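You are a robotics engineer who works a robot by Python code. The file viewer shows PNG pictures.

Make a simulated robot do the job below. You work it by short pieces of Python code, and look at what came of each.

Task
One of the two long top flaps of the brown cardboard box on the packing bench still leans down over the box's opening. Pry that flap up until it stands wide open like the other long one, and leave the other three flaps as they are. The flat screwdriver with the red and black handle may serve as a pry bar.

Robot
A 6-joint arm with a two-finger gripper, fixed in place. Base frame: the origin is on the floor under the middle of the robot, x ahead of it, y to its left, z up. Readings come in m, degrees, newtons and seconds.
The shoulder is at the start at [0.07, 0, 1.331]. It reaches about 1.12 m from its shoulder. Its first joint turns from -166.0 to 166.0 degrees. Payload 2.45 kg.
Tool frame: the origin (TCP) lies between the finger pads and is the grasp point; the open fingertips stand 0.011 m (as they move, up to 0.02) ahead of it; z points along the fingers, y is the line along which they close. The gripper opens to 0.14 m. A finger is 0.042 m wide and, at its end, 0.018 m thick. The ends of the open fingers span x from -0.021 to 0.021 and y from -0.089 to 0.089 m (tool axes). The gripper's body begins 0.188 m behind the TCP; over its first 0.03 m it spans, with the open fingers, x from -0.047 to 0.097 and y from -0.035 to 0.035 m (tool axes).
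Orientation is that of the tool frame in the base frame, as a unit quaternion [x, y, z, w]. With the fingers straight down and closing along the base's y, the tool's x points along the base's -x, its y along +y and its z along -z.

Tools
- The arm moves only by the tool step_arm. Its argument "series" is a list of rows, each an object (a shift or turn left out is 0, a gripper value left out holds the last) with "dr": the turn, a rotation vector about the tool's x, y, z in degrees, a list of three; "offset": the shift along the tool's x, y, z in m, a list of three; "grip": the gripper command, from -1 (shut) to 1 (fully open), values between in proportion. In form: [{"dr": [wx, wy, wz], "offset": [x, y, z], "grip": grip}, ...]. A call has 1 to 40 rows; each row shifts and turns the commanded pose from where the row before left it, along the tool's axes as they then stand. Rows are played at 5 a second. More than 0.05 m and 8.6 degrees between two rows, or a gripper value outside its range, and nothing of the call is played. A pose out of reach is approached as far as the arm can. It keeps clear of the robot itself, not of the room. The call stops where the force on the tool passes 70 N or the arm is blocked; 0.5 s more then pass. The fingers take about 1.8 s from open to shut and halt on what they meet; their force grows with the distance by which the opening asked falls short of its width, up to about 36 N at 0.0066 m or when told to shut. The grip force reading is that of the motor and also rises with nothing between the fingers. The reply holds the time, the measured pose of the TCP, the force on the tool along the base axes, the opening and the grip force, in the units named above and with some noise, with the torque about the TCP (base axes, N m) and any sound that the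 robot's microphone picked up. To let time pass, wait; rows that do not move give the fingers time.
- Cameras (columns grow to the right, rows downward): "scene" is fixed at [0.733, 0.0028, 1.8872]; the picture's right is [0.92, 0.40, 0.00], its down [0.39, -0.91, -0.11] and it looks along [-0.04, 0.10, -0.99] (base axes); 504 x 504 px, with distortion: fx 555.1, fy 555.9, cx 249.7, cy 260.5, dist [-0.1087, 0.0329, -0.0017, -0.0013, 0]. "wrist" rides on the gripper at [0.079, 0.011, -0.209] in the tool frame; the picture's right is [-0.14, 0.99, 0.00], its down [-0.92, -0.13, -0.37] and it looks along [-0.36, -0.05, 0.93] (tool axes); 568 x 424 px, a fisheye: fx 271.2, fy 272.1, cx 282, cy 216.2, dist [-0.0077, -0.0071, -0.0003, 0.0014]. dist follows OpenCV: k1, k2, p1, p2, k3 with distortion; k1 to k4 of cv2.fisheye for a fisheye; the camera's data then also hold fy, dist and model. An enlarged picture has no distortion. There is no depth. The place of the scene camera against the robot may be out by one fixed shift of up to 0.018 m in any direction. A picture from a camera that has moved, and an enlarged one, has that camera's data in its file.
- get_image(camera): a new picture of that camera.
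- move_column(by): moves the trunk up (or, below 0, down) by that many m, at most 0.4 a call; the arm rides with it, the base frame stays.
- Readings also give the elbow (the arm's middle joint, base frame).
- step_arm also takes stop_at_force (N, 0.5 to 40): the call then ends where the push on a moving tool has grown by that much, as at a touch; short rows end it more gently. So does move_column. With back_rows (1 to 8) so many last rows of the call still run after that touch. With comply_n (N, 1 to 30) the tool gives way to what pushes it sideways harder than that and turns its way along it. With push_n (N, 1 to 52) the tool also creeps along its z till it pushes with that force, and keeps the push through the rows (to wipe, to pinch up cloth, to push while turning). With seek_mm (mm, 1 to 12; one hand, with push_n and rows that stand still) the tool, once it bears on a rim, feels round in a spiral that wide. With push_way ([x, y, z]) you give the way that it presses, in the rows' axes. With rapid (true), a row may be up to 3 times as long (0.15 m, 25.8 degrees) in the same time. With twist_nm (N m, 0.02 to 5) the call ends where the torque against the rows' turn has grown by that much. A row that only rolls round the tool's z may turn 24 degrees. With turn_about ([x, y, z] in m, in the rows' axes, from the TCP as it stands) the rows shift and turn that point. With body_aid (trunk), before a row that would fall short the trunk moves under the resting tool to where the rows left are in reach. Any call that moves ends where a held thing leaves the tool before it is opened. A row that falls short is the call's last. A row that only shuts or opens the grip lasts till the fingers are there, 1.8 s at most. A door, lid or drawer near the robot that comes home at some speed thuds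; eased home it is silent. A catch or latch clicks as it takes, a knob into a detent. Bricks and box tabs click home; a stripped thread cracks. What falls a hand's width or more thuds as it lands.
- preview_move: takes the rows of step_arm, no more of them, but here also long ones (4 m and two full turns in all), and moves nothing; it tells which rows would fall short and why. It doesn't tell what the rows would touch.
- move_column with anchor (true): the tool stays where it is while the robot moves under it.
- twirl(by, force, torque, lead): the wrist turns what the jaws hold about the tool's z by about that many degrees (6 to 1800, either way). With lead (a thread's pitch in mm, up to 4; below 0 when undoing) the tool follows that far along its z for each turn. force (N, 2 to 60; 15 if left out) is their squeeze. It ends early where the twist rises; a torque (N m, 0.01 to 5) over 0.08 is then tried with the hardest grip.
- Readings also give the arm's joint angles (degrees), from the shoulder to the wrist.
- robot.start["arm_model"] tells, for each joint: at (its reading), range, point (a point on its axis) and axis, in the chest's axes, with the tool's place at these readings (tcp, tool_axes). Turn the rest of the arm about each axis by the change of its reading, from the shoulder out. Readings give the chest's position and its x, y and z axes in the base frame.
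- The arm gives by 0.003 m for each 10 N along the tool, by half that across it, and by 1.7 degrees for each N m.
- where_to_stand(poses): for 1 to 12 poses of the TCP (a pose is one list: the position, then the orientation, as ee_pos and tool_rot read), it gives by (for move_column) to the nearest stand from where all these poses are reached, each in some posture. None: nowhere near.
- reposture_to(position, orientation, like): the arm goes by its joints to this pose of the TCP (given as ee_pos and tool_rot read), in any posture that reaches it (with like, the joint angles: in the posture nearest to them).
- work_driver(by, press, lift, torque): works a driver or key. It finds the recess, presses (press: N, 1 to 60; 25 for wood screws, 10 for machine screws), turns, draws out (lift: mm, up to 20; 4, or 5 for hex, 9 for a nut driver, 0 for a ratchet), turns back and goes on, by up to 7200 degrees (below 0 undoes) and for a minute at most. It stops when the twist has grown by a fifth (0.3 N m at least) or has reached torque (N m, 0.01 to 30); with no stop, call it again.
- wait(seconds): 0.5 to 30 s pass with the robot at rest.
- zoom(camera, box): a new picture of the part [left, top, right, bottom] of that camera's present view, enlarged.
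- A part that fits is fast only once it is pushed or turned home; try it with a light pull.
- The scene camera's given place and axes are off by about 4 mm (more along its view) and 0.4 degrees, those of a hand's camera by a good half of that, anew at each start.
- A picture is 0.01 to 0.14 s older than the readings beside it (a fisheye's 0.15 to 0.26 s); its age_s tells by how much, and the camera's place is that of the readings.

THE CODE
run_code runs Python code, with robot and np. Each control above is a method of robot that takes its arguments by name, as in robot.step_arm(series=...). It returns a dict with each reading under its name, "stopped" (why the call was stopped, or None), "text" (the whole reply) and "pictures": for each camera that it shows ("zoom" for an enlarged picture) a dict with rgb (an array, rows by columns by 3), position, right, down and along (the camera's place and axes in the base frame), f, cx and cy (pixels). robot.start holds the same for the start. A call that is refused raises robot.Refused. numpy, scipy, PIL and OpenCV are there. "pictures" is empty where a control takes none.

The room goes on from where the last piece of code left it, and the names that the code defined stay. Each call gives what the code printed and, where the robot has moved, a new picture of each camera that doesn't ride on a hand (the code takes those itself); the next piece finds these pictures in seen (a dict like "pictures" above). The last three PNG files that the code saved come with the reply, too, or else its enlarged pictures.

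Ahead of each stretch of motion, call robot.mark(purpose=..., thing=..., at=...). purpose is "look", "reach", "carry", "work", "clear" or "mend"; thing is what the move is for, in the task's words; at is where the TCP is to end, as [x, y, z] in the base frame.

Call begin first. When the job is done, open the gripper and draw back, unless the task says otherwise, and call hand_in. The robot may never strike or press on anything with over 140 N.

Request:
begin()

```text
The code runs in /workdir/runs/start0.
time_s: 0.0
ee_pos: [0.6393, -0.2064, 1.1861]
tool_rot: [0.0, 1.0, -0.001, 0.0]
ft_force: [0.5, -0.1, 0.0]
torque: [-0.02, 0.01, 0.03]
opening: 0.14
grasp_force: 0.0
joint angles: [19.9, 31.9, 0.0, 88.2, 0.0, 59.9, -19.9]
elbow: [0.31, -0.0865, 1.6615]
trunk travel left (down, up): [-0.141, 0.089]
chest position: [0.0395, -0.0001, 1.331]
chest axes: [[1.0, 0.0, 0.0], [0.0, 1.0, 0.0], [0.0, 0.0, 1.0]]
at 0 s; pictures: scene
```

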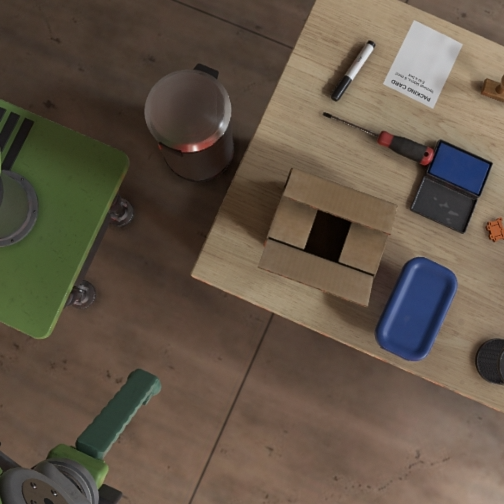

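```python
from PIL import Image
import cv2, json
print(robot.start.keys())
print(robot.start['arm_model'])
p=robot.start['pictures']['scene']
print({k:v for k,v in p.items() if k!='rgb'})
z=robot.zoom(camera='scene',box=[245,155,410,320])
print(z['text'])
Z1=z['pictures']['zoom']
print({k:v for k,v in Z1.items() if k!='rgb'},Z1['rgb'].shape)
Image.fromarray(Z1['rgb']).save('z1.png')
z=robot.zoom(camera='scene',box=[310,70,450,210])
Z2=z['pictures']['zoom']
Image.fromarray(Z2['rgb']).save('z2.png')
w=robot.get_image(camera='wrist')
W0=w['pictures']['wrist']
print({k:v for k,v in W0.items() if k!='rgb'})
Image.fromarray(W0['rgb']).save('w0.png')
```

```text
dict_keys(['stopped', 'text', 'time_s', 'ee_pos', 'tool_rot', 'ft_force', 'torque', 'opening', 'grasp_force', 'joint angles', 'elbow', 'trunk travel left (down, up)', 'chest position', 'chest axes', 'pictures', 'arm_model'])
{'at': [19.87, 31.89, 0.0, 88.18, 0.0, 59.93, -19.86], 'range': [[-164.0, 164.0], [-84.0, 118.0], [0.0, 0.0], [2.0, 147.0], [-164.0, 164.0], [-115.0, 115.0], [-172.0, 172.0]], 'point': [[0.03, 0.0, -0.175], [0.03, 0.0, 0.0], [0.092, -0.0224, 0.106], [0.2687, -0.0863, 0.332], [0.3876, -0.1292, 0.3051], [0.6001, -0.206, 0.1743], [0.6001, -0.206, 0.1043]], 'axis': [[0.0, 0.0, -1.0], [0.3399, 0.9405, 0.0], [0.0, 0.0, 0.0], [0.3399, 0.9405, 0.0], [0.8139, -0.2941, -0.5011], [0.3399, 0.9405, -0.0001], [0.0, -0.0001, -1.0]], 'slides': [False, False, False, False, False, False, False], 'tcp': [0.6001, -0.206, -0.1457], 'tool_axes': [[-1.0, 0.0001, 0.0], [0.0001, 1.0, -0.0001], [0.0, -0.0001, -1.0]]}
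{'position': array([0.733 , 0.0028, 1.8872]), 'right': array([0.9181, 0.3964, 0.    ]), 'down': array([ 0.3942, -0.9129, -0.1057]), 'along': array([-0.0419,  0.097 , -0.9944]), 'f': 555.1, 'cx': 249.7, 'cy': 260.5, 'fy': 555.9, 'dist': array([-0.1087,  0.0329, -0.0017, -0.0013,  0.    ]), 'model': 'radial', 'age_s': 0.115}
3.01 times; it has an f, cx and cy of its own
{'position': array([0.733 , 0.0028, 1.8872]), 'right': array([0.9181, 0.3964, 0.    ]), 'down': array([ 0.3942, -0.9129, -0.1057]), 'along': array([-0.0419,  0.097 , -0.9944]), 'f': 1673.3, 'cx': 14.0, 'cy': 321.9, 'age_s': 0.115} (504, 504, 3)
{'position': array([ 0.5611, -0.1952,  1.3945]), 'right': array([ 0.1377,  0.9905, -0.0018]), 'down': array([ 0.9211, -0.1274,  0.3679]), 'along': array([ 0.3641, -0.0523, -0.9299]), 'f': 271.2, 'cx': 282.0, 'cy': 216.2, 'fy': 272.1, 'dist': array([-0.0077, -0.0071, -0.0003,  0.0014]), 'model': 'fisheye', 'age_s': 0.181}
at 0 s; pictures: z1.png, z2.png, w0.png
```

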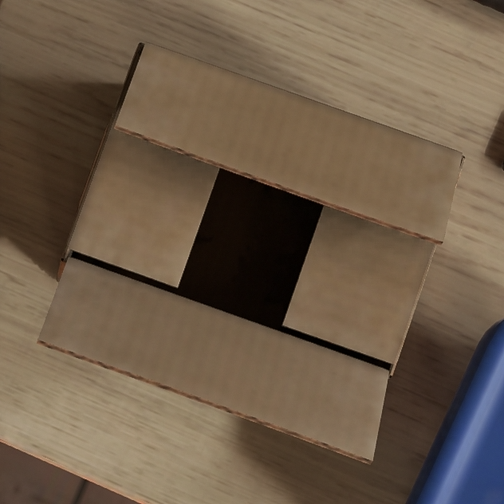

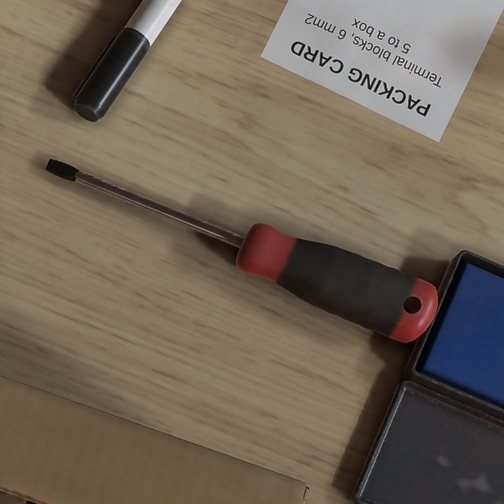

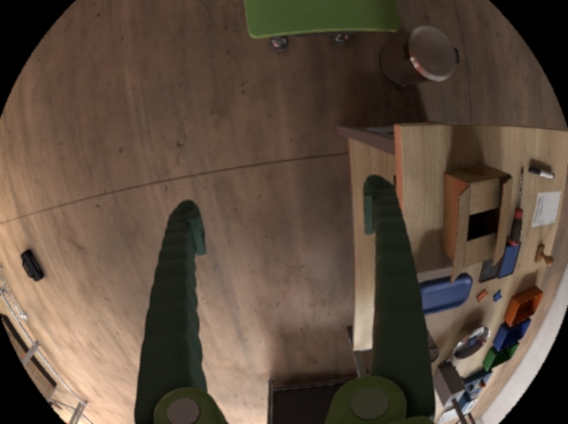

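```python
z=robot.zoom(camera='wrist',box=[420,155,540,285])
print(z['text'])
WZ1=z['pictures']['zoom']
print({k:v for k,v in WZ1.items() if k!='rgb'},WZ1['rgb'].shape)
def up(p,name,s=2):
    im=Image.fromarray(p['rgb']); im=im.resize((im.width*s,im.height*s),Image.LANCZOS); im.save(name)
up(WZ1,'wz1.png')
up(Z1,'z1.png')
up(robot.start['pictures']['scene'],'s0.png')
```

```text
2.23 times; it has an f, cx and cy of its own
{'position': array([ 0.5611, -0.1952,  1.3945]), 'right': array([ 0.1377,  0.9905, -0.0018]), 'down': array([ 0.9211, -0.1274,  0.3679]), 'along': array([ 0.3641, -0.0523, -0.9299]), 'f': 604.8, 'cx': -338.6, 'cy': 269.7, 'age_s': 0.181} (568, 568, 3)
at 0 s; pictures: wz1.png, z1.png, s0.png
```

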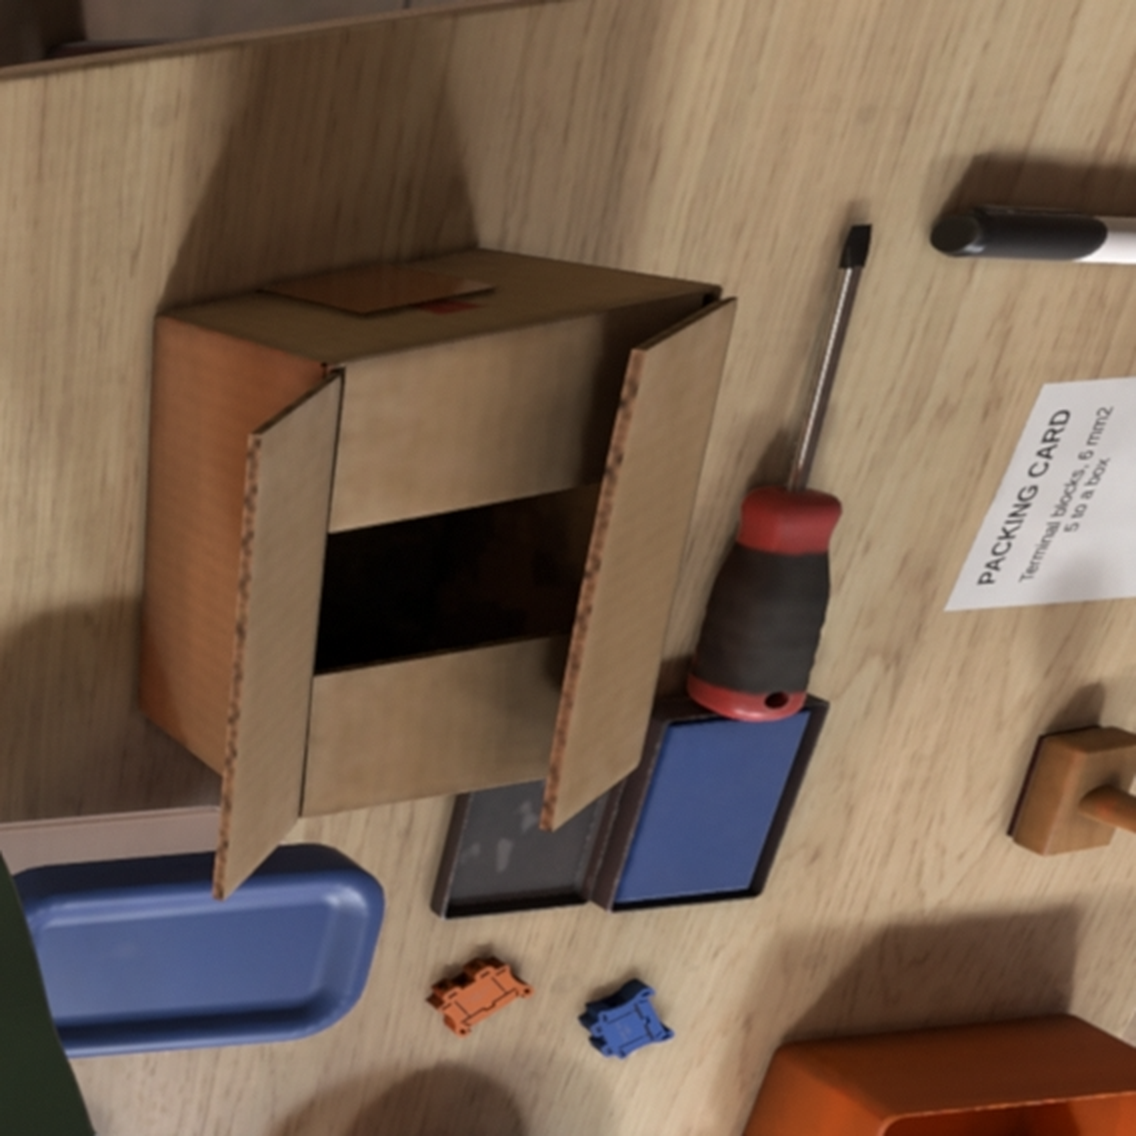

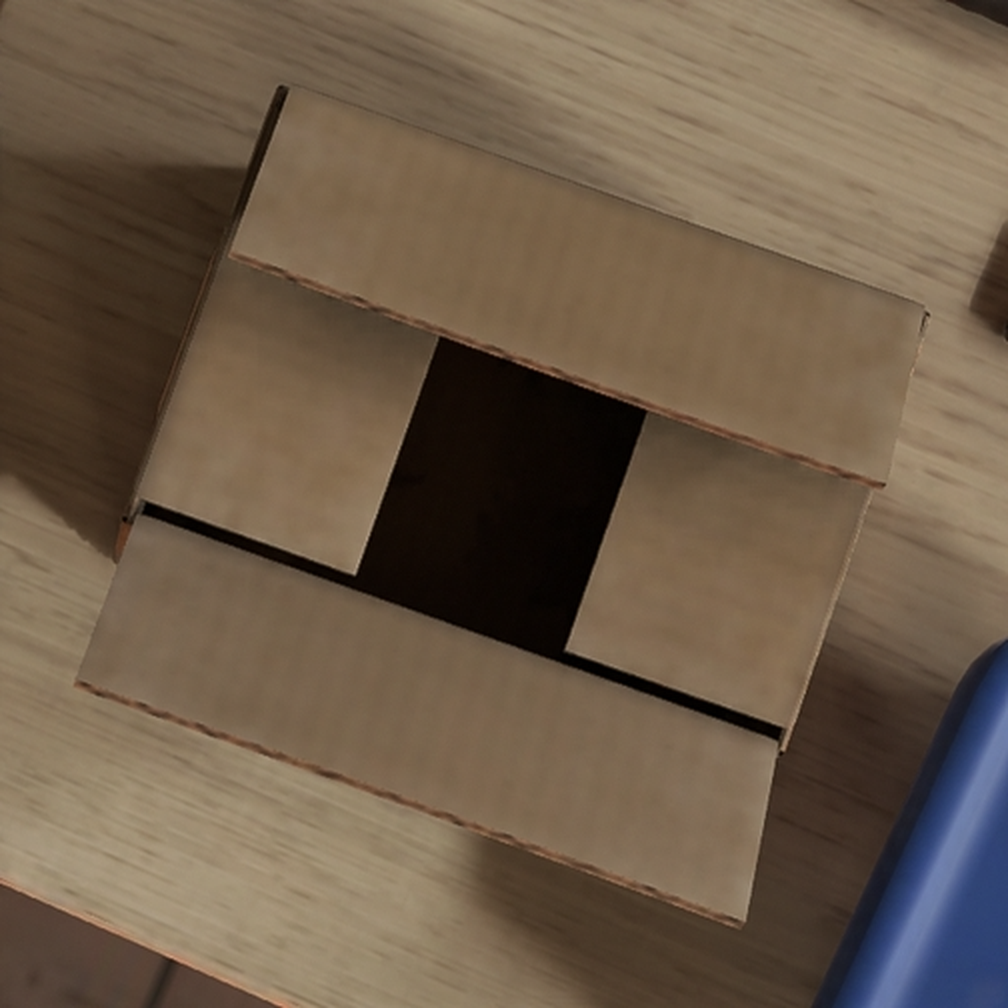

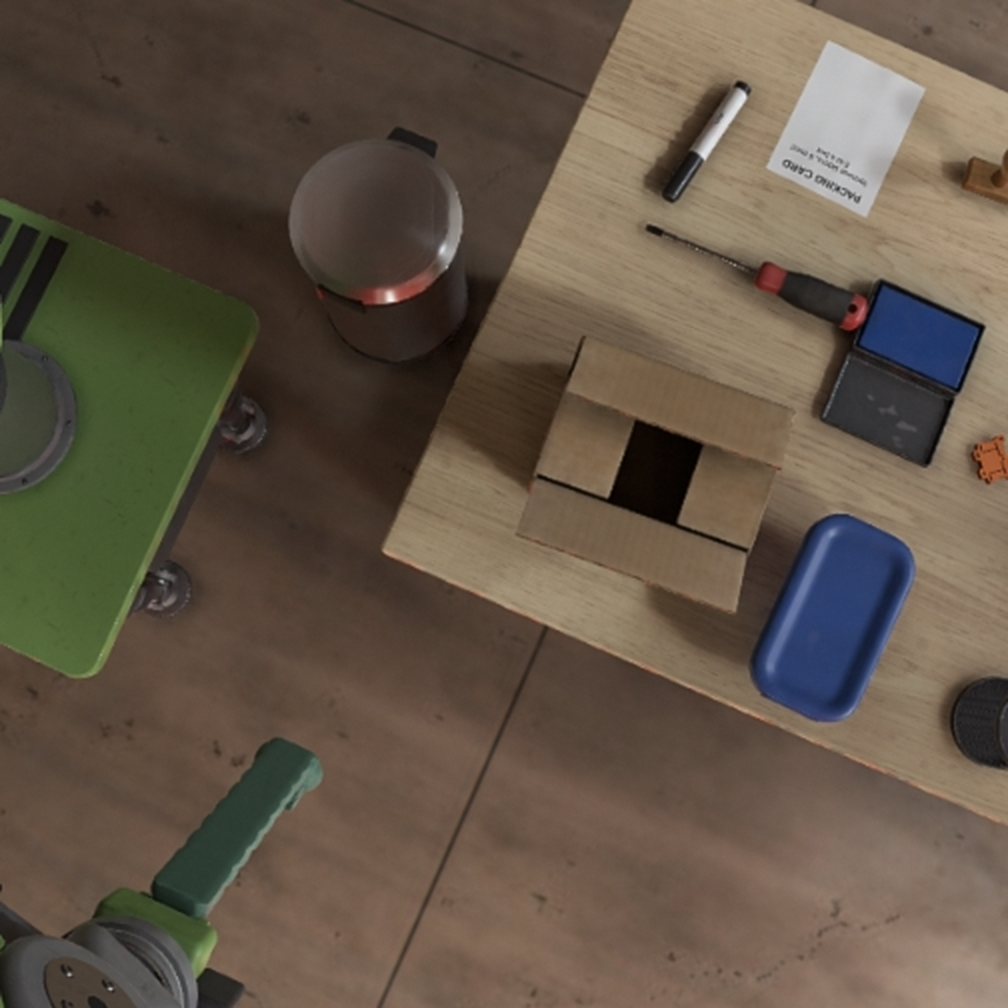

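```python
np.set_printoptions(precision=4,suppress=True)
def ray(p,u,v,s=1):
    u=(u+0.5)/s-0.5; v=(v+0.5)/s-0.5
    K=np.array([[p['f'],0,p['cx']],[0,p.get('fy',p['f']),p['cy']],[0,0,1.]])
    pt=np.array([[[u,v]]],float)
    if p.get('model')=='fisheye': x,y=cv2.fisheye.undistortPoints(pt,K,np.array(p['dist']))[0,0]
    elif p.get('model')=='radial': x,y=cv2.undistortPoints(pt,K,np.array(p['dist']))[0,0]
    else: x,y=(u-p['cx'])/p['f'],(v-p['cy'])/p['f']
    d=x*np.array(p['right'])+y*np.array(p['down'])+np.array(p['along'])
    return np.array(p['position']),d/np.linalg.norm(d)
def tri(*rs):
    A=np.zeros((3,3));b=np.zeros(3)
    for o,d in rs:
        M=np.eye(3)-np.outer(d,d);A+=M;b+=M@o
    X=np.linalg.solve(A,b)
    return X,np.array([np.linalg.norm(np.cross(X-o,d)) for o,d in rs])
def onz(r,z):
    o,d=r; return o+d*(z-o[2])/d[2]
pts={'lean_tip_near':((231,255),(634,349)),'lean_tip_far':((886,486),(546,829)),
'lean_hinge_near':((289,88),(736,298)),'lean_hinge_far':((924,308),(640,764)),
'open_tip_near':((76,683),(254,434)),'open_tip_far':((744,924),(219,899)),
'open_hinge_near':((141,514),(341,375)),'open_hinge_far':((779,741),(299,817)),
'short_near_corner':((356,574),None),
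'box_top_near_left':((280,86),(721,287)),'box_top_near_right':((123,519),(325,364)),
'box_bot_near_right':((114,560),(157,316)),
}
P={}
for k,(a,b) in pts.items():
    if b is None: continue
    P[k],e=tri(ray(Z1,*a,2),ray(WZ1,*b,2)); print(k,P[k],e)
for k,(a,b) in {'tip':((47,165),(861,225)),'hole':((412,304),(776,700)),'neck':((243,241),(797,489)),'bladeend':((77,175),(851,266)),'card1':((440,141),(945,610)),'card2':((261,57),(1043,384))}.items():
    P[k],e=tri(ray(Z2,*a),ray(WZ1,*b,2)); print(k,P[k],e)
```

```text
lean_tip_near [0.7036 0.2054 1.0131] [0.0009 0.0009]
lean_tip_far [0.8862 0.2162 1.0161] [0.0008 0.0008]
lean_hinge_near [0.6992 0.2603 0.9888] [0.0008 0.0008]
lean_hinge_far [0.8816 0.272  0.9913] [0.0011 0.0011]
open_tip_near [0.7116 0.0829 1.0226] [0.0003 0.0003]
open_tip_far [0.8937 0.0937 1.0251] [0.0004 0.0004]
open_hinge_near [0.7085 0.1356 0.9874] [0.0006 0.0006]
open_hinge_far [0.89   0.1471 0.9895] [0.0011 0.0011]
box_top_near_left [0.6967 0.2616 0.9823] [0.0006 0.0006]
box_top_near_right [0.7048 0.1328 0.9837] [0.0002 0.0002]
box_bot_near_right [0.7051 0.1328 0.8939] [0.0006 0.0006]
tip [0.7072 0.4067 0.8952] [0.0008 0.0008]
hole [0.9087 0.4011 0.924 ] [0.0008 0.0008]
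neck [0.8181 0.4066 0.9023] [0.001 0.001]
bladeend [0.7239 0.408  0.895 ] [0.0009 0.0009]
card1 [0.895  0.5047 0.8911] [0.0015 0.0015]
card2 [0.7895 0.5107 0.8899] [0.0014 0.0014]
at 0 s; pictures: none, as the robot has not moved
```

```python
z=robot.zoom(camera='scene',box=[70,360,180,470]); up(z['pictures']['zoom'],'a.png')
z=robot.zoom(camera='scene',box=[365,105,449,189]); Z3=z['pictures']['zoom']; up(Z3,'b.png')
z=robot.zoom(camera='scene',box=[285,193,369,277]); im=z['pictures']['zoom']['rgb'].astype(float)/255
Image.fromarray((np.clip(im**0.45*1.6,0,1)*255).astype(np.uint8)).save('c.png')
```

```text
at 0 s; pictures: a.png, b.png, c.png
```

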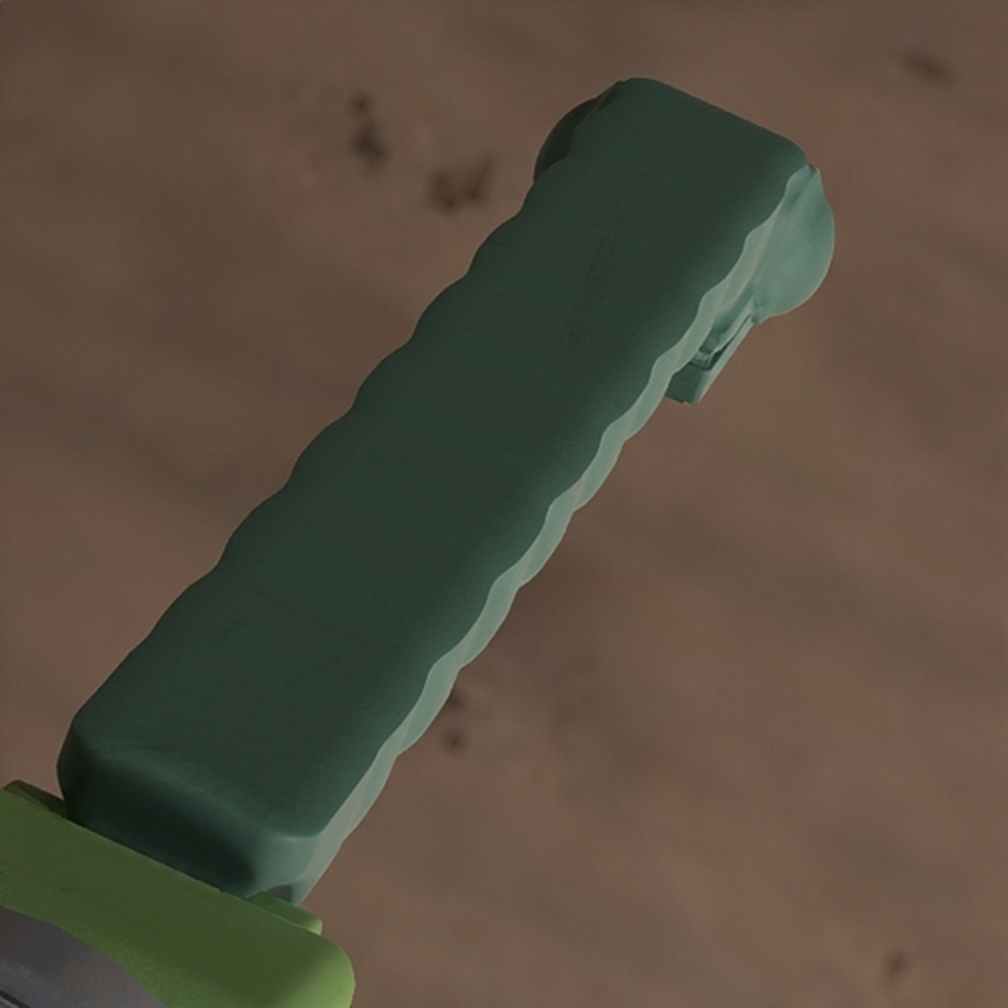

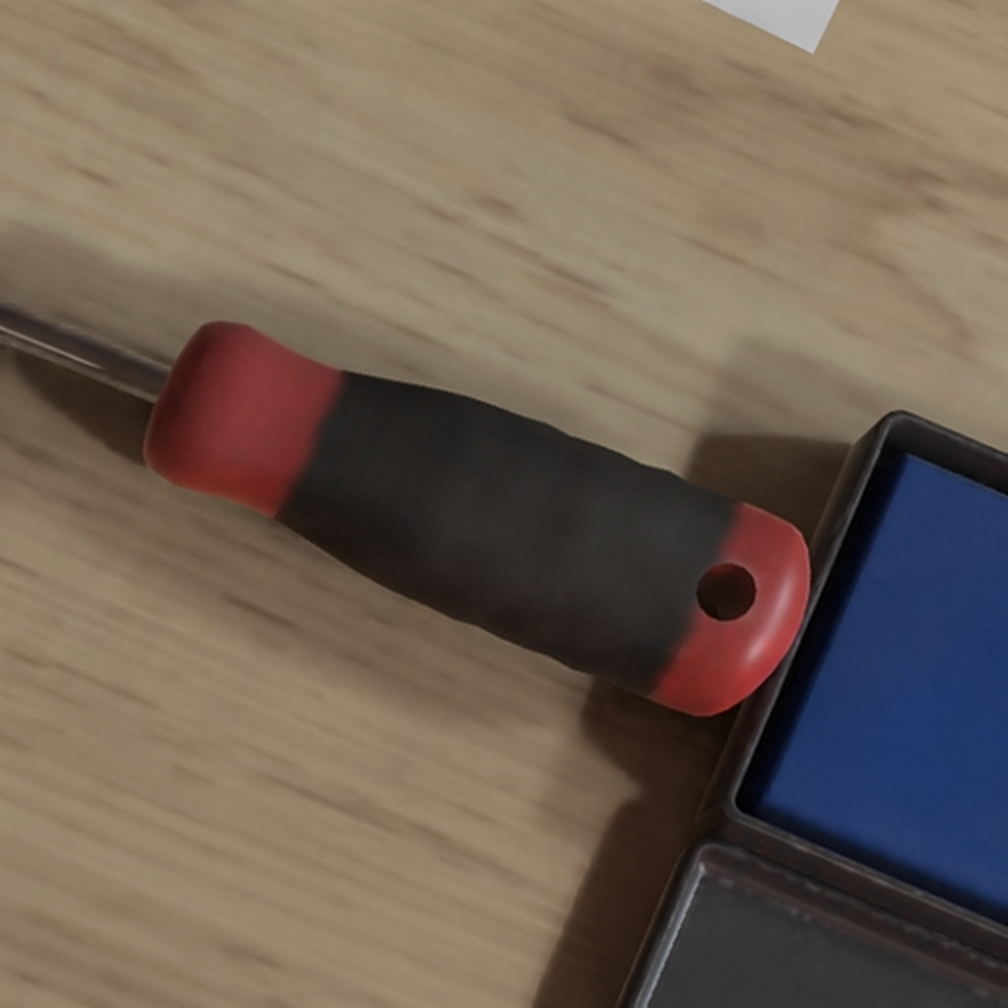

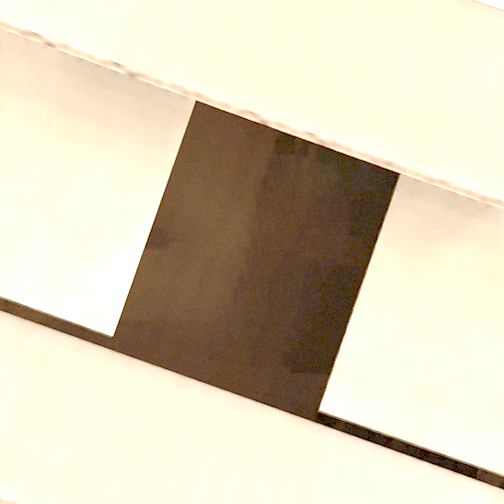

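```python
from scipy.spatial.transform import Rotation as R, Slerp
z=robot.zoom(camera='wrist',box=[150,140,420,300]); up(z['pictures']['zoom'],'a.png')
for k,uv in {'collarL':(225,322),'collarR':(170,480),'waistL':(345,372),'waistR':(275,517),'midL':(540,425),'midR':(470,622),'buttL':(742,503),'buttR':(650,695),'end':(797,635),'neck':(163,385)}.items():
    print(k,onz(ray(Z3,*uv,2),0.906))
R0=R.from_quat(robot.start['tool_rot']); p0=np.array(robot.start['ee_pos'])
Rdown=R.from_matrix(np.array([[-1,0,0],[0,1,0],[0,0,-1.]]))
def ori(tilt,yaw=0,roll=0):
    return R.from_euler('z',yaw,degrees=True)*R.from_euler('x',roll,degrees=True)*R.from_euler('y',-tilt,degrees=True)*Rdown
def row(pa,Ra,pb,Rb,g=None):
    r={'offset':Ra.inv().apply(np.array(pb)-pa).tolist(),'dr':np.degrees((Ra.inv()*Rb).as_rotvec()).tolist()}
    if g is not None: r['grip']=float(g)
    return r
print(ori(30,0,15).as_matrix())
for t in [15,20,25,30,35]:
    print(t,robot.preview_move(series=[row(p0,R0,[0.872,0.403,0.917],ori(t,-2))])['text'])
for t,ro in [(25,0),(25,15),(25,25),(30,0),(30,15),(35,0)]:
    print(t,ro,robot.preview_move(series=[row(p0,R0,[0.955,0.33,0.99],ori(t,3,ro))])['text'])
```

```text
collarL [0.8235 0.4172 0.906 ]
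collarR [0.8251 0.3897 0.906 ]
waistL [0.844  0.4171 0.906 ]
waistR [0.8426 0.3907 0.906 ]
midL [0.8757 0.4213 0.906 ]
midR [0.8773 0.3871 0.906 ]
buttL [0.9097 0.4222 0.906 ]
buttR [0.9078 0.3874 0.906 ]
end [0.9255 0.4056 0.906 ]
neck [0.8183 0.4037 0.906 ]
[[-0.866   0.      0.5   ]
 [ 0.1294  0.9659  0.2241]
 [-0.483   0.2588 -0.8365]]
15 would fall short: row 1 (row 1: the arm is stretched; short by 0.039 m and 1.0 degrees; no clear posture reaches the last pose from here; it does with the tool turned by [20.0, -22.0, 5.0] degrees about the base axes; with body_aid the robot looks for a place from which the rows are in reach)
20 would fall short: row 1 (row 1: the arm is stretched; short by 0.008 m and 0.0 degrees; the last pose is in reach with the trunk moved by -0.1 m; with body_aid the robot looks for a place from which the rows are in reach)
25 every row is in reach
30 every row is in reach
35 every row is in reach
25 0 would fall short: row 1 (row 1: the arm is stretched; short by 0.024 m and 1.0 degrees; no clear posture reaches the last pose from here; it does with the tool turned by [20.0, -20.0, 9.0] degrees about the base axes; with body_aid the robot looks for a place from which the rows are in reach)
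25 15 every row is in reach
25 25 every row is in reach
30 0 every row is in reach
30 15 every row is in reach
35 0 every row is in reach
at 0 s; pictures: scene, a.png
```

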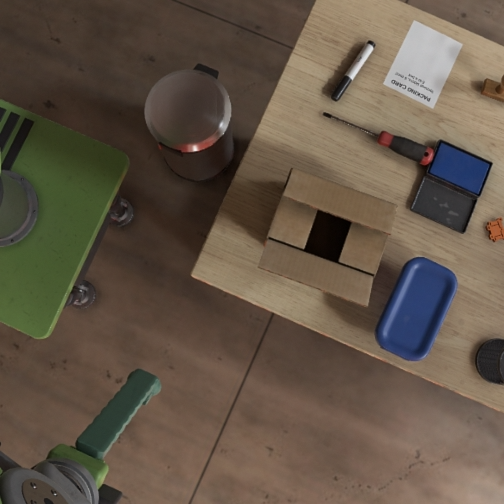

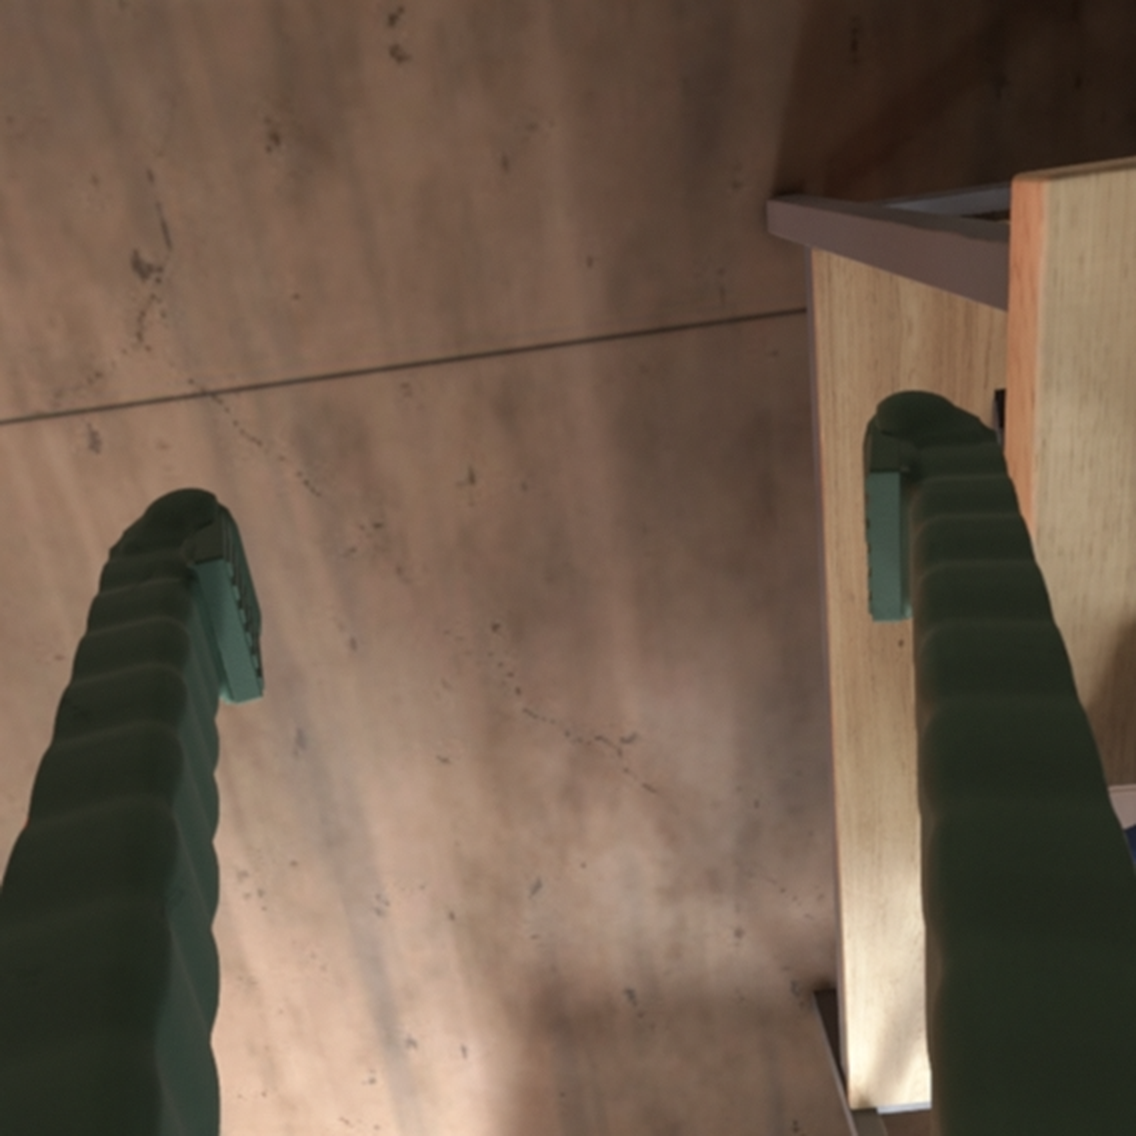

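```python
CMD={'p':p0.copy(),'R':R0}
def mkrows(poses,grips=None):
    rows=[];pa,Ra=CMD['p'],CMD['R']
    for i,(pb,Rb) in enumerate(poses):
        rows.append(row(pa,Ra,pb,Rb,None if grips is None else grips[i])); pa,Ra=np.array(pb),Rb
    return rows
def run(poses,grips=None,**kw):
    rows=mkrows(poses,grips)
    r=robot.step_arm(series=rows,**kw)
    if r['stopped']:
        CMD['p']=np.array(r['ee_pos']);CMD['R']=R.from_quat(r['tool_rot'])
    else:
        CMD['p']=np.array(poses[-1][0]);CMD['R']=poses[-1][1]
    print(r['text']); print('cmd',CMD['p'],'rot err',np.degrees((CMD['R'].inv()*R.from_quat(r['tool_rot'])).as_rotvec()))
    return r
def bez(c,t):
    c=[np.array(x,float) for x in c]
    while len(c)>1: c=[a*(1-t)+b*t for a,b in zip(c[:-1],c[1:])]
    return c[0]
def ease(t): return t*t*(3-2*t)
def curve(c,Ra,Rb,n,r0=0,r1=1):
    ts=np.linspace(0,1,400);ps=np.array([bez(c,t) for t in ts]);s=np.r_[0,np.cumsum(np.linalg.norm(np.diff(ps,axis=0),axis=1))];s/=s[-1]
    sl=Slerp([0,1],R.concatenate([Ra,Rb]));out=[]
    for i in range(1,n+1):
        u=ease(i/n);out.append((bez(c,np.interp(u,s,ts)),sl(float(np.clip((u-r0)/(r1-r0),0,1)))))
    return out
Rg=ori(30,-0.8); pg=np.array([0.878,0.404,0.917]); zt=Rg.apply([0,0,1])
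pre=pg-0.11*zt
poses=curve([p0,p0+[0.04,0.3,0],pre-0.12*zt,pre],R0,Rg,24,0,0.9)
grips=[1-min(1,(i+1)/18)*1.0 for i in range(24)]
print(max(np.linalg.norm(r['offset']) for r in mkrows(poses)))
pv=robot.preview_move(series=mkrows(poses,grips))['text'];print(pv)
if 'every row' in pv:
    robot.mark(purpose='reach',thing='flat screwdriver with the red and black handle',at=pg.tolist())
    r=run(poses,grips)
    W1=robot.get_image(camera='wrist')['pictures']['wrist'];up(W1,'w1.png')
```

```text
0.04330934015000604
every row is in reach
time_s: 5.3
ee_pos: [0.8254, 0.4064, 1.0139]
tool_rot: [0.006, 0.966, -0.002, 0.259]
ft_force: [0.2, -0.4, 0.8]
torque: [-0.03, 0.05, -0.03]
opening: 0.0697
grasp_force: 0.0
joint angles: [-34.5, 62.7, 0.0, 63.6, -32.4, 32.7, 59.4]
elbow: [0.3899, 0.2192, 1.487]
joints allow a turn about the tool's z of: [110.0, -230.0]
trunk travel left (down, up): [-0.141, 0.089]
chest position: [0.0397, -0.0001, 1.3311]
chest axes: [[1.0, 0.0, -0.0001], [0.0, 1.0, 0.0], [0.0001, 0.0, 1.0]]
cmd [0.823  0.4048 1.0123] rot err [-0.0008 -0.0181 -0.088 ]
at 5 s; pictures: scene, w1.png
```

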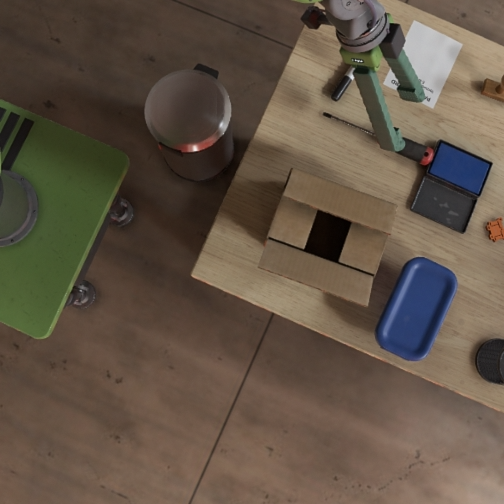

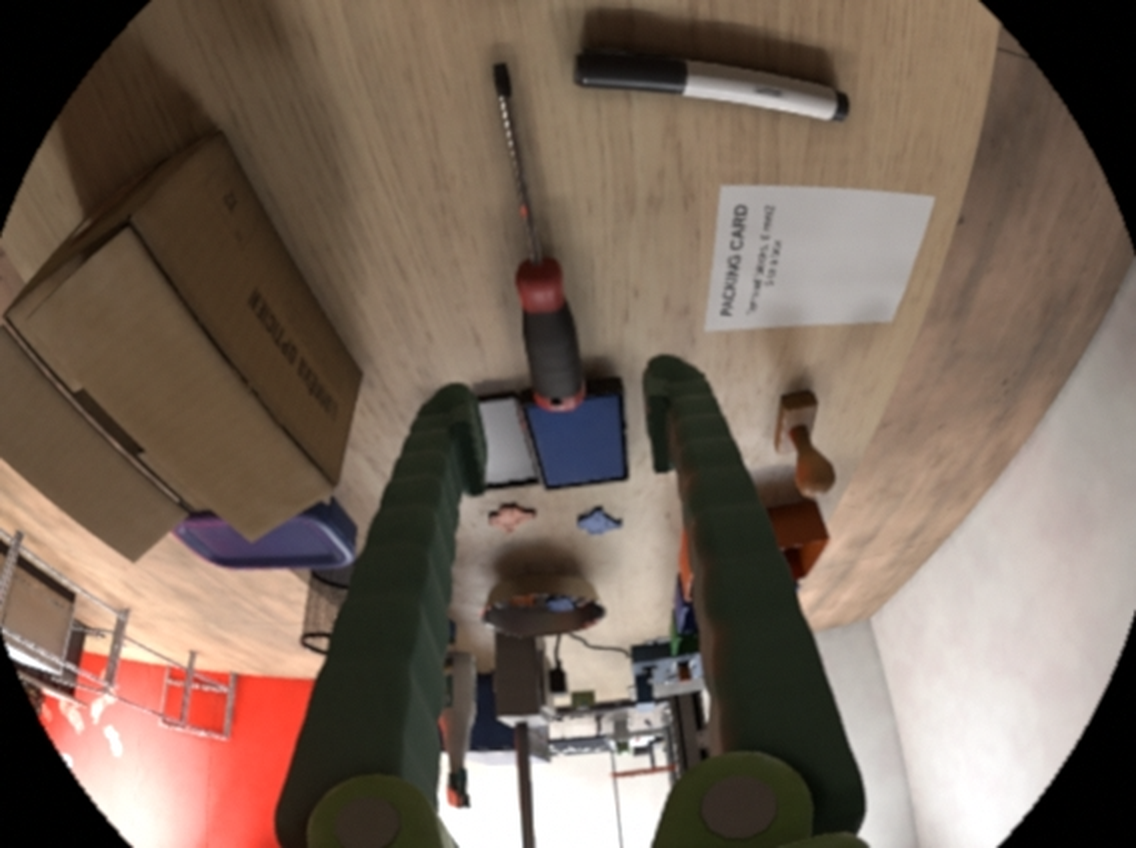

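```python
z=robot.zoom(camera='wrist',box=[190,20,390,220]); WZ2=z['pictures']['zoom']; up(WZ2,'a.png')
z=robot.zoom(camera='wrist',box=[40,60,200,290]); WZ3=z['pictures']['zoom']; up(WZ3,'b.png')
z=robot.zoom(camera='scene',box=[350,70,440,160]); Z4=z['pictures']['zoom']; up(Z4,'c.png')
print({k:v for k,v in WZ2.items() if k!='rgb'});print({k:v for k,v in WZ3.items() if k!='rgb'})
print({k:v for k,v in z.items() if k!='pictures'})
```

```text
{'position': array([0.6523, 0.419 , 1.1571]), 'right': array([0.1316, 0.9889, 0.0699]), 'down': array([ 0.6108, -0.1364,  0.78  ]), 'along': array([ 0.7808, -0.06  , -0.6219]), 'f': 583.6, 'cx': 258.1, 'cy': 559.3, 'age_s': 0.174}
{'position': array([0.6523, 0.419 , 1.1571]), 'right': array([0.1316, 0.9889, 0.0699]), 'down': array([ 0.6108, -0.1364,  0.78  ]), 'along': array([ 0.7808, -0.06  , -0.6219]), 'f': 402.4, 'cx': 663.0, 'cy': 406.2, 'age_s': 0.174}
{'stopped': None, 'text': '5.35 times; it has an f, cx and cy of its own', '5.35 times; it has an f, cx and cy of its own': ''}
at 5 s; pictures: a.png, b.png, c.png
```

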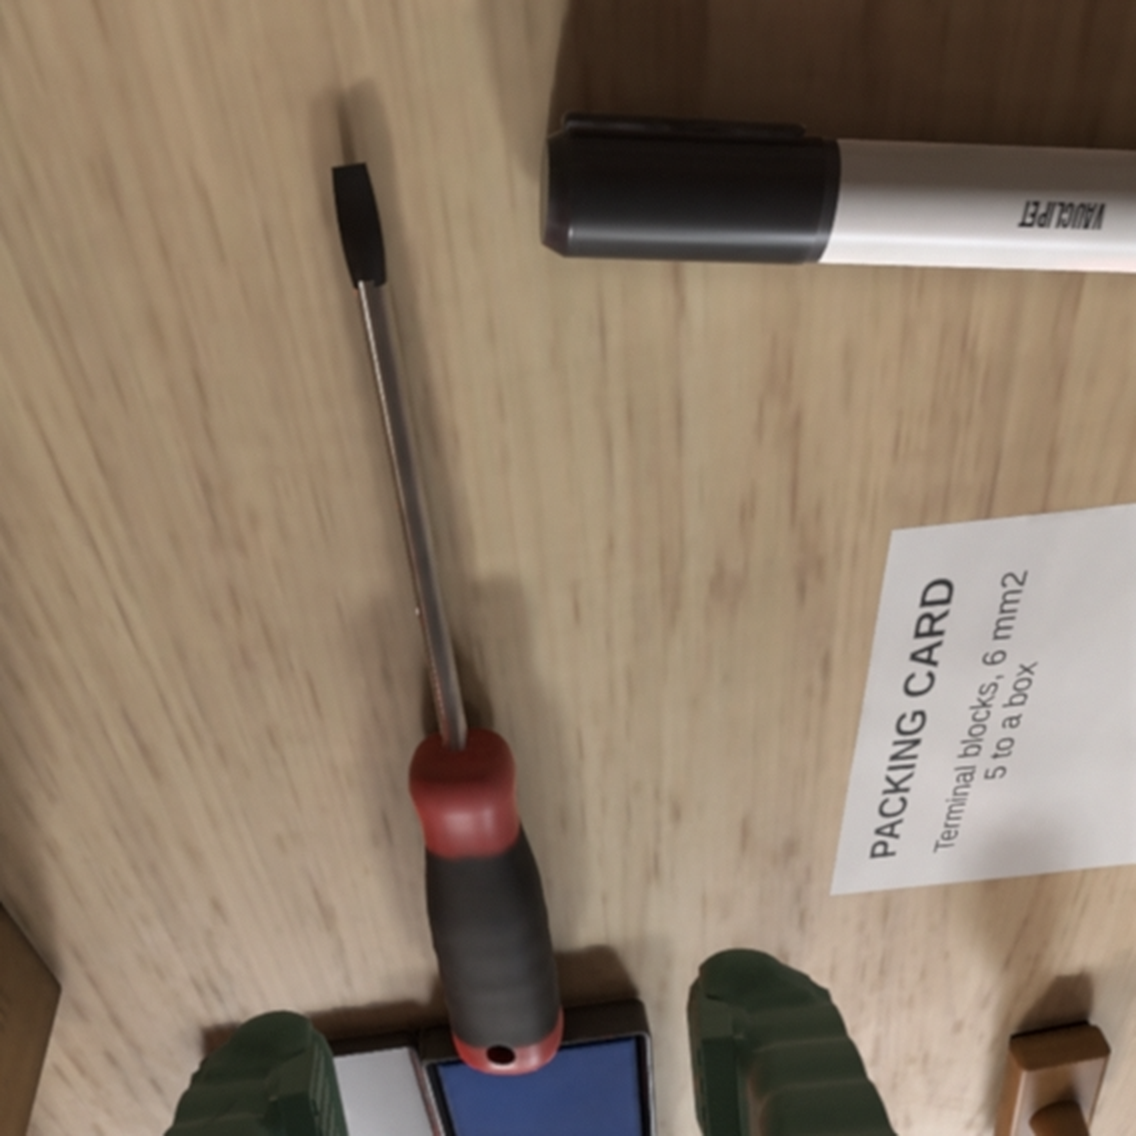

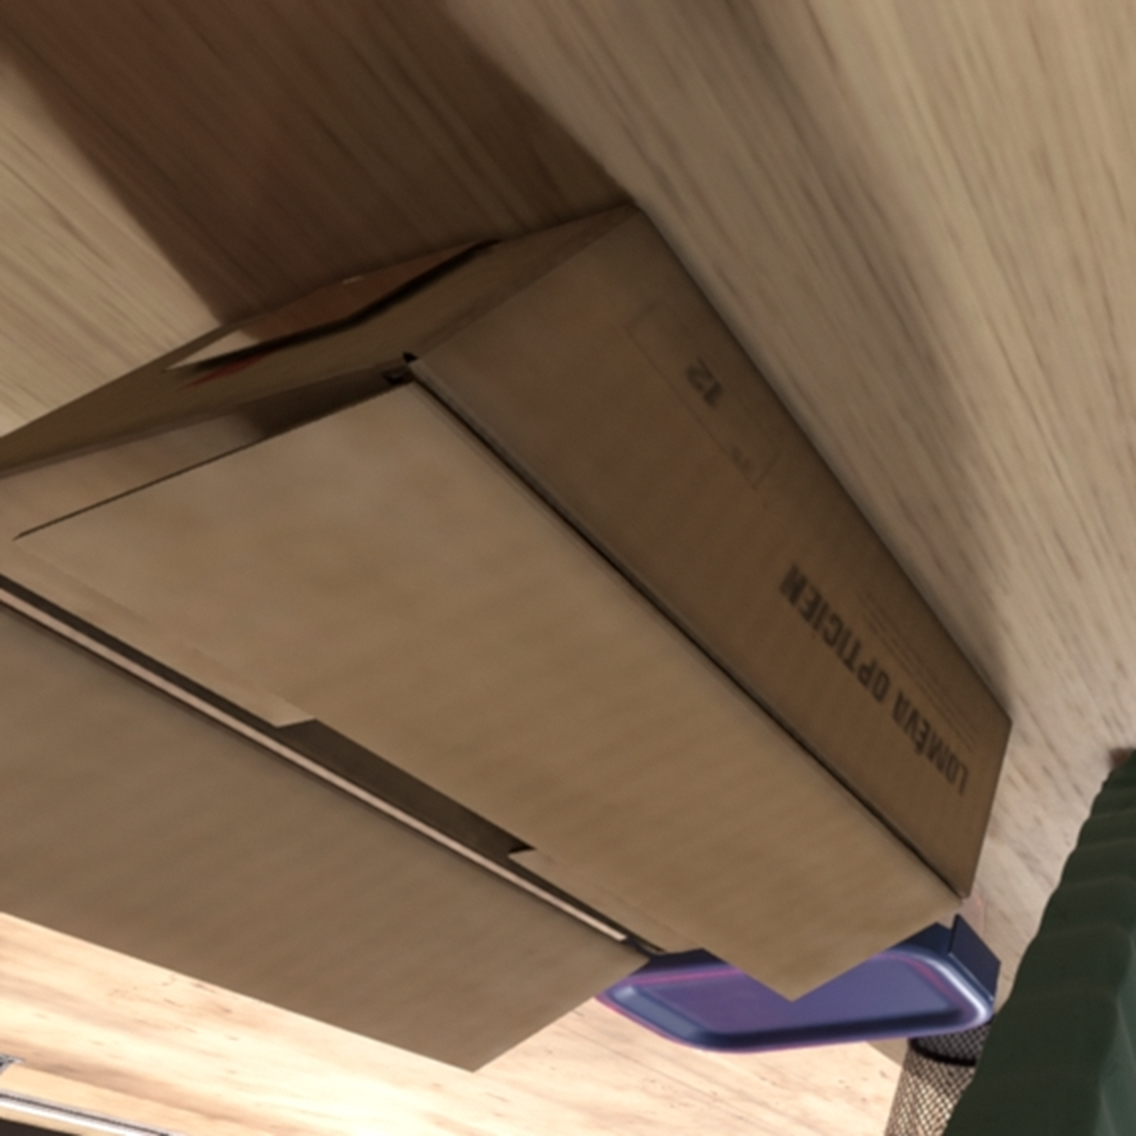

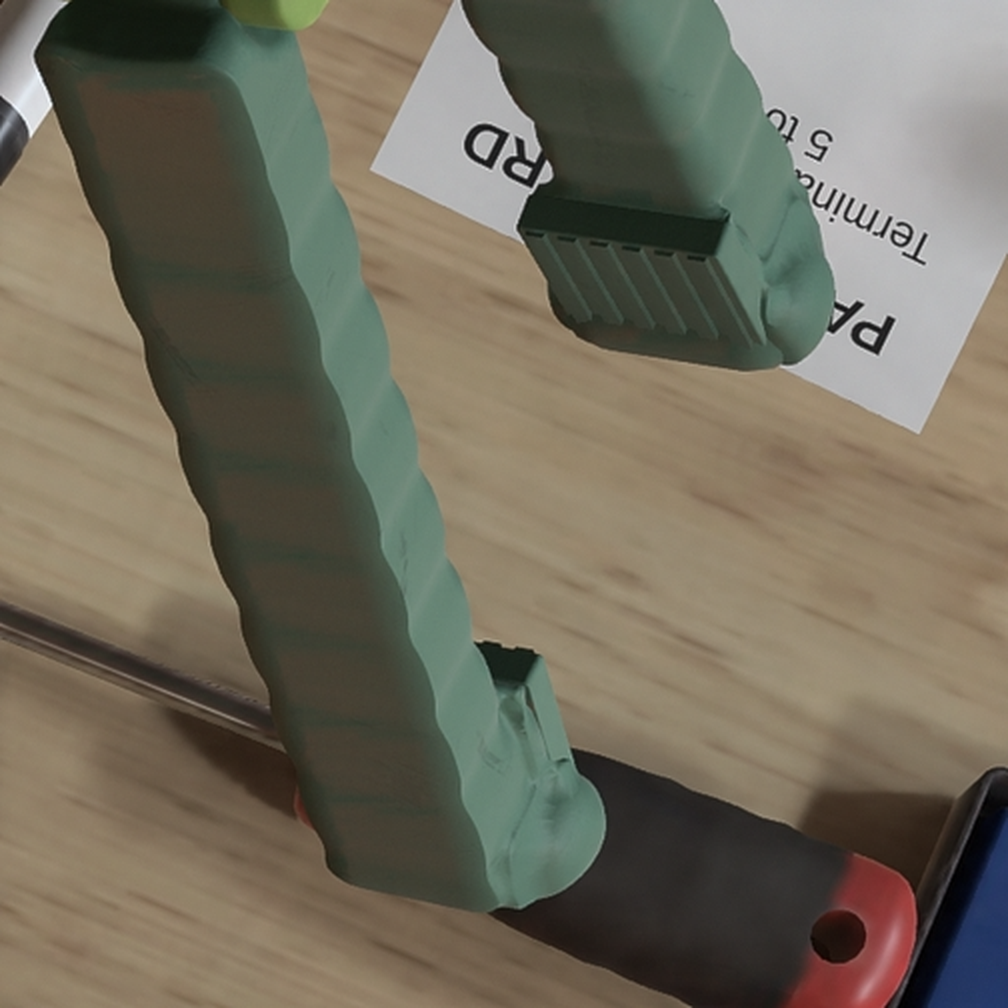

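```python
from scipy.optimize import least_squares
p1=np.array(r['ee_pos']);R1=R.from_quat(r['tool_rot'])
for q in (Z1,Z2,Z3,Z4): q['cam']='s'
for q in (WZ1,WZ2,WZ3,W1,W0): q['cam']='w'
obs={
'lean_tip_near':[(Z1,231,253,2),(WZ1,640,350,2),(WZ3,15,539,2)],
'lean_tip_far':[(Z1,886,484,2),(WZ1,551,830,2),(WZ3,793,1001,2)],
'lean_hinge_near':[(Z1,289,88,2),(WZ1,736,298,2),(WZ3,411,383,2)],
'lean_hinge_far':[(Z1,924,308,2),(WZ1,640,764,2),(WZ3,960,905,2)],
'open_tip_near':[(Z1,76,681,2),(WZ1,259,435,2)],
'open_tip_far':[(Z1,745,921,2),(WZ1,224,899,2),(WZ3,472,1071,2)],
'open_hinge_near':[(Z1,141,514,2),(WZ1,341,375,2)],
'open_hinge_far':[(Z1,779,741,2),(WZ1,299,817,2),(WZ3,651,960,2)],
'shortN_corner':[(Z1,356,574,2),(WZ3,276,727,2)],
'shortF_corner':[(Z1,565,650,2),(WZ3,509,855,2)],
'box_top_near_left':[(Z1,280,86,2),(WZ1,721,287,2),(WZ3,412,352,2)],
'box_bot_near_left':[(WZ1,480,248,2),(WZ3,638,204,2)],
'box_top_near_right':[(Z1,123,519,2),(WZ1,325,364,2)],
'box_bot_near_right':[(Z1,114,560,2),(WZ1,157,316,2)],
'tip':[(Z2,47,165,1),(WZ1,861,225,2),(WZ2,348,165,2)],
'hole':[(Z3,726,591,2),(WZ1,776,700,2),(WZ2,501,1054,2)],
'neck':[(WZ1,797,490,2),(WZ2,454,744,2)],
'bladeend':[(Z2,77,175,1),(WZ1,851,266,2),(WZ2,370,282,2)],
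'card1':[(Z4,920,433,2),(WZ1,945,610,2),(WZ2,831,894,2)],
'card2':[(Z4,371,169,2),(WZ1,1043,384,2),(WZ2,891,531,2)],
}
def axes(p): 
    A=np.array([p['right'],p['down'],p['along']]).T
    return R.from_matrix(A).as_matrix()
def corr(p,x):
    c=x[:6] if p['cam']=='s' else x[6:12]
    A=axes(p);q=dict(p);q['position']=np.array(p['position'])+A@c[:3]
    A=A@R.from_rotvec(c[3:]).as_matrix();q['right'],q['down'],q['along']=A.T
    return q
def proj(p,X,s=1):
    A=np.array([p['right'],p['down'],p['along']]);c=A@(np.array(X)-p['position'])
    K=np.array([[p['f'],0,p['cx']],[0,p.get('fy',p['f']),p['cy']],[0,0,1.]])
    if p.get('model')=='fisheye': uv=cv2.fisheye.projectPoints(c.reshape(1,1,3),np.zeros(3),np.zeros(3),K,np.array(p['dist']))[0].ravel()
    elif p.get('model')=='radial': uv=cv2.projectPoints(c.reshape(1,1,3),np.zeros(3),np.zeros(3),K,np.array(p['dist']))[0].ravel()
    else: uv=np.array([p['f']*c[0]/c[2]+p['cx'],p['f']*c[1]/c[2]+p['cy']])
    return (uv+0.5)*s-0.5
keys=list(obs)
X0=np.array([tri(*[ray(*o) for o in obs[k]])[0] for k in keys])
def res(x):
    out=list(x[:3]/0.01)+list(x[3:6]/np.radians(0.4))+list(x[6:9]/0.002)+list(x[9:12]/np.radians(0.25))
    for i,k in enumerate(keys):
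        X=x[12+3*i:15+3*i]
        for p,u,v,s in obs[k]: out+=list((proj(corr(p,x),X,s)-[u,v])/s/1.0)
    return np.array(out)
sol=least_squares(res,np.r_[np.zeros(12),X0.ravel()],x_scale=0.01)
CX=sol.x[:12];print(CX,np.sqrt(np.mean(sol.fun[12:]**2)))
cov=np.linalg.inv(sol.jac.T@sol.jac);sd=np.sqrt(np.diag(cov))
for i,k in enumerate(keys): P[k]=sol.x[12+3*i:15+3*i];print(k,P[k],X0[i],sd[12+3*i:15+3*i])
for k,uv in {'collarL':(225,322),'collarR':(170,480),'midL':(540,425),'midR':(470,622),'buttL':(742,503),'buttR':(650,695),'end':(797,635),'neck':(163,385)}.items():
    print(k,onz(ray(corr(Z3,CX),*uv,2),P['neck'][2]))
```

```text
[-0.0074 -0.0026  0.0021 -0.0018  0.0051 -0.0061  0.      0.0002 -0.
  0.0037  0.0045  0.0025] 0.37757637823765966
lean_tip_near [0.7004 0.2027 1.0221] [0.7019 0.2015 1.0215] [0.002  0.0021 0.0019]
lean_tip_far [0.8815 0.2154 1.0223] [0.8836 0.2135 1.0222] [0.002  0.0021 0.0021]
lean_hinge_near [0.6965 0.2586 0.9942] [0.6981 0.2573 0.9931] [0.002  0.0021 0.0019]
lean_hinge_far [0.8774 0.2709 0.9958] [0.8798 0.2692 0.9949] [0.002  0.0021 0.0021]
open_tip_near [0.7088 0.0824 1.0295] [0.7115 0.0832 1.0244] [0.002  0.0022 0.0023]
open_tip_far [0.8895 0.0946 1.0293] [0.8909 0.0926 1.0301] [0.002  0.0022 0.0022]
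open_hinge_near [0.7058 0.1343 0.9934] [0.7085 0.1356 0.9874] [0.0021 0.0022 0.0023]
open_hinge_far [0.8863 0.1467 0.9941] [0.8878 0.1447 0.9945] [0.002  0.0022 0.0022]
shortN_corner [0.7654 0.143  0.9903] [0.767  0.142  0.9918] [0.0021 0.0022 0.0021]
shortF_corner [0.8254 0.147  0.989 ] [0.8273 0.1455 0.9905] [0.0021 0.0022 0.0022]
box_top_near_left [0.6934 0.2588 0.9891] [0.6952 0.2577 0.9879] [0.002  0.0021 0.0019]
box_bot_near_left [0.6936 0.2585 0.8996] [0.6943 0.2553 0.8978] [0.0022 0.0021 0.0021]
box_top_near_right [0.7021 0.1315 0.9896] [0.7048 0.1328 0.9837] [0.0021 0.0022 0.0023]
box_bot_near_right [0.7025 0.1319 0.9006] [0.7051 0.1328 0.8939] [0.0023 0.0023 0.0028]
tip [0.704  0.4022 0.9043] [0.7062 0.4021 0.9003] [0.0021 0.002  0.0022]
hole [0.9037 0.3985 0.9309] [0.9072 0.3975 0.9283] [0.0021 0.0021 0.0022]
neck [0.8131 0.4013 0.9119] [0.8148 0.3994 0.9093] [0.0022 0.0021 0.0022]
bladeend [0.7205 0.4024 0.9057] [0.7228 0.4024 0.9014] [0.0021 0.002  0.0022]
card1 [0.8894 0.4998 0.9   ] [0.8936 0.5004 0.8955] [0.0022 0.0021 0.0024]
card2 [0.785  0.5052 0.8999] [0.7888 0.5071 0.8934] [0.0021 0.0021 0.0023]
collarL [0.8185 0.415  0.9119]
collarR [0.8203 0.3878 0.9119]
midL [0.8703 0.4196 0.9119]
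midR [0.8722 0.3856 0.9119]
buttL [0.9042 0.4207 0.9119]
buttR [0.9024 0.3861 0.9119]
end [0.92   0.4044 0.9119]
neck [0.8134 0.4016 0.9119]
at 5 s; pictures: none, as the robot has not moved
```

```python
CMD['p']=p1.copy();CMD['R']=R1
Rg=ori(30,0); pg=np.array([0.872,0.402,0.9295])
poses=curve([p1,pg-0.04*Rg.apply([0,0,1]),pg],R1,Rg,9)
robot.mark(purpose='reach',thing='flat screwdriver with the red and black handle',at=pg.tolist())
r=run(poses,list(np.linspace(0,-0.2,9)))
z=robot.zoom(camera='wrist',box=[190,60,390,260]); WZ4=z['pictures']['zoom']; WZ4['cam']='w'; up(WZ4,'a.png')
```

```text
time_s: 8.0
ee_pos: [0.8705, 0.4018, 0.9292]
tool_rot: [0.001, 0.966, 0.003, 0.258]
ft_force: [0.2, -0.9, 0.0]
torque: [0.02, 0.01, -0.03]
opening: 0.0547
grasp_force: 0.0
joint angles: [-31.9, 76.9, 0.0, 47.0, -28.3, 33.3, 52.8]
elbow: [0.4242, 0.2209, 1.3852]
joints allow a turn about the tool's z of: [120.0, -220.0]
trunk travel left (down, up): [-0.141, 0.089]
chest position: [0.0394, -0.0002, 1.3311]
chest axes: [[1.0, 0.0, 0.0001], [0.0, 1.0, 0.0001], [-0.0001, -0.0001, 1.0]]
cmd [0.872  0.402  0.9295] rot err [-0.3024  0.0929  0.1997]
at 8 s; pictures: scene, a.png
```

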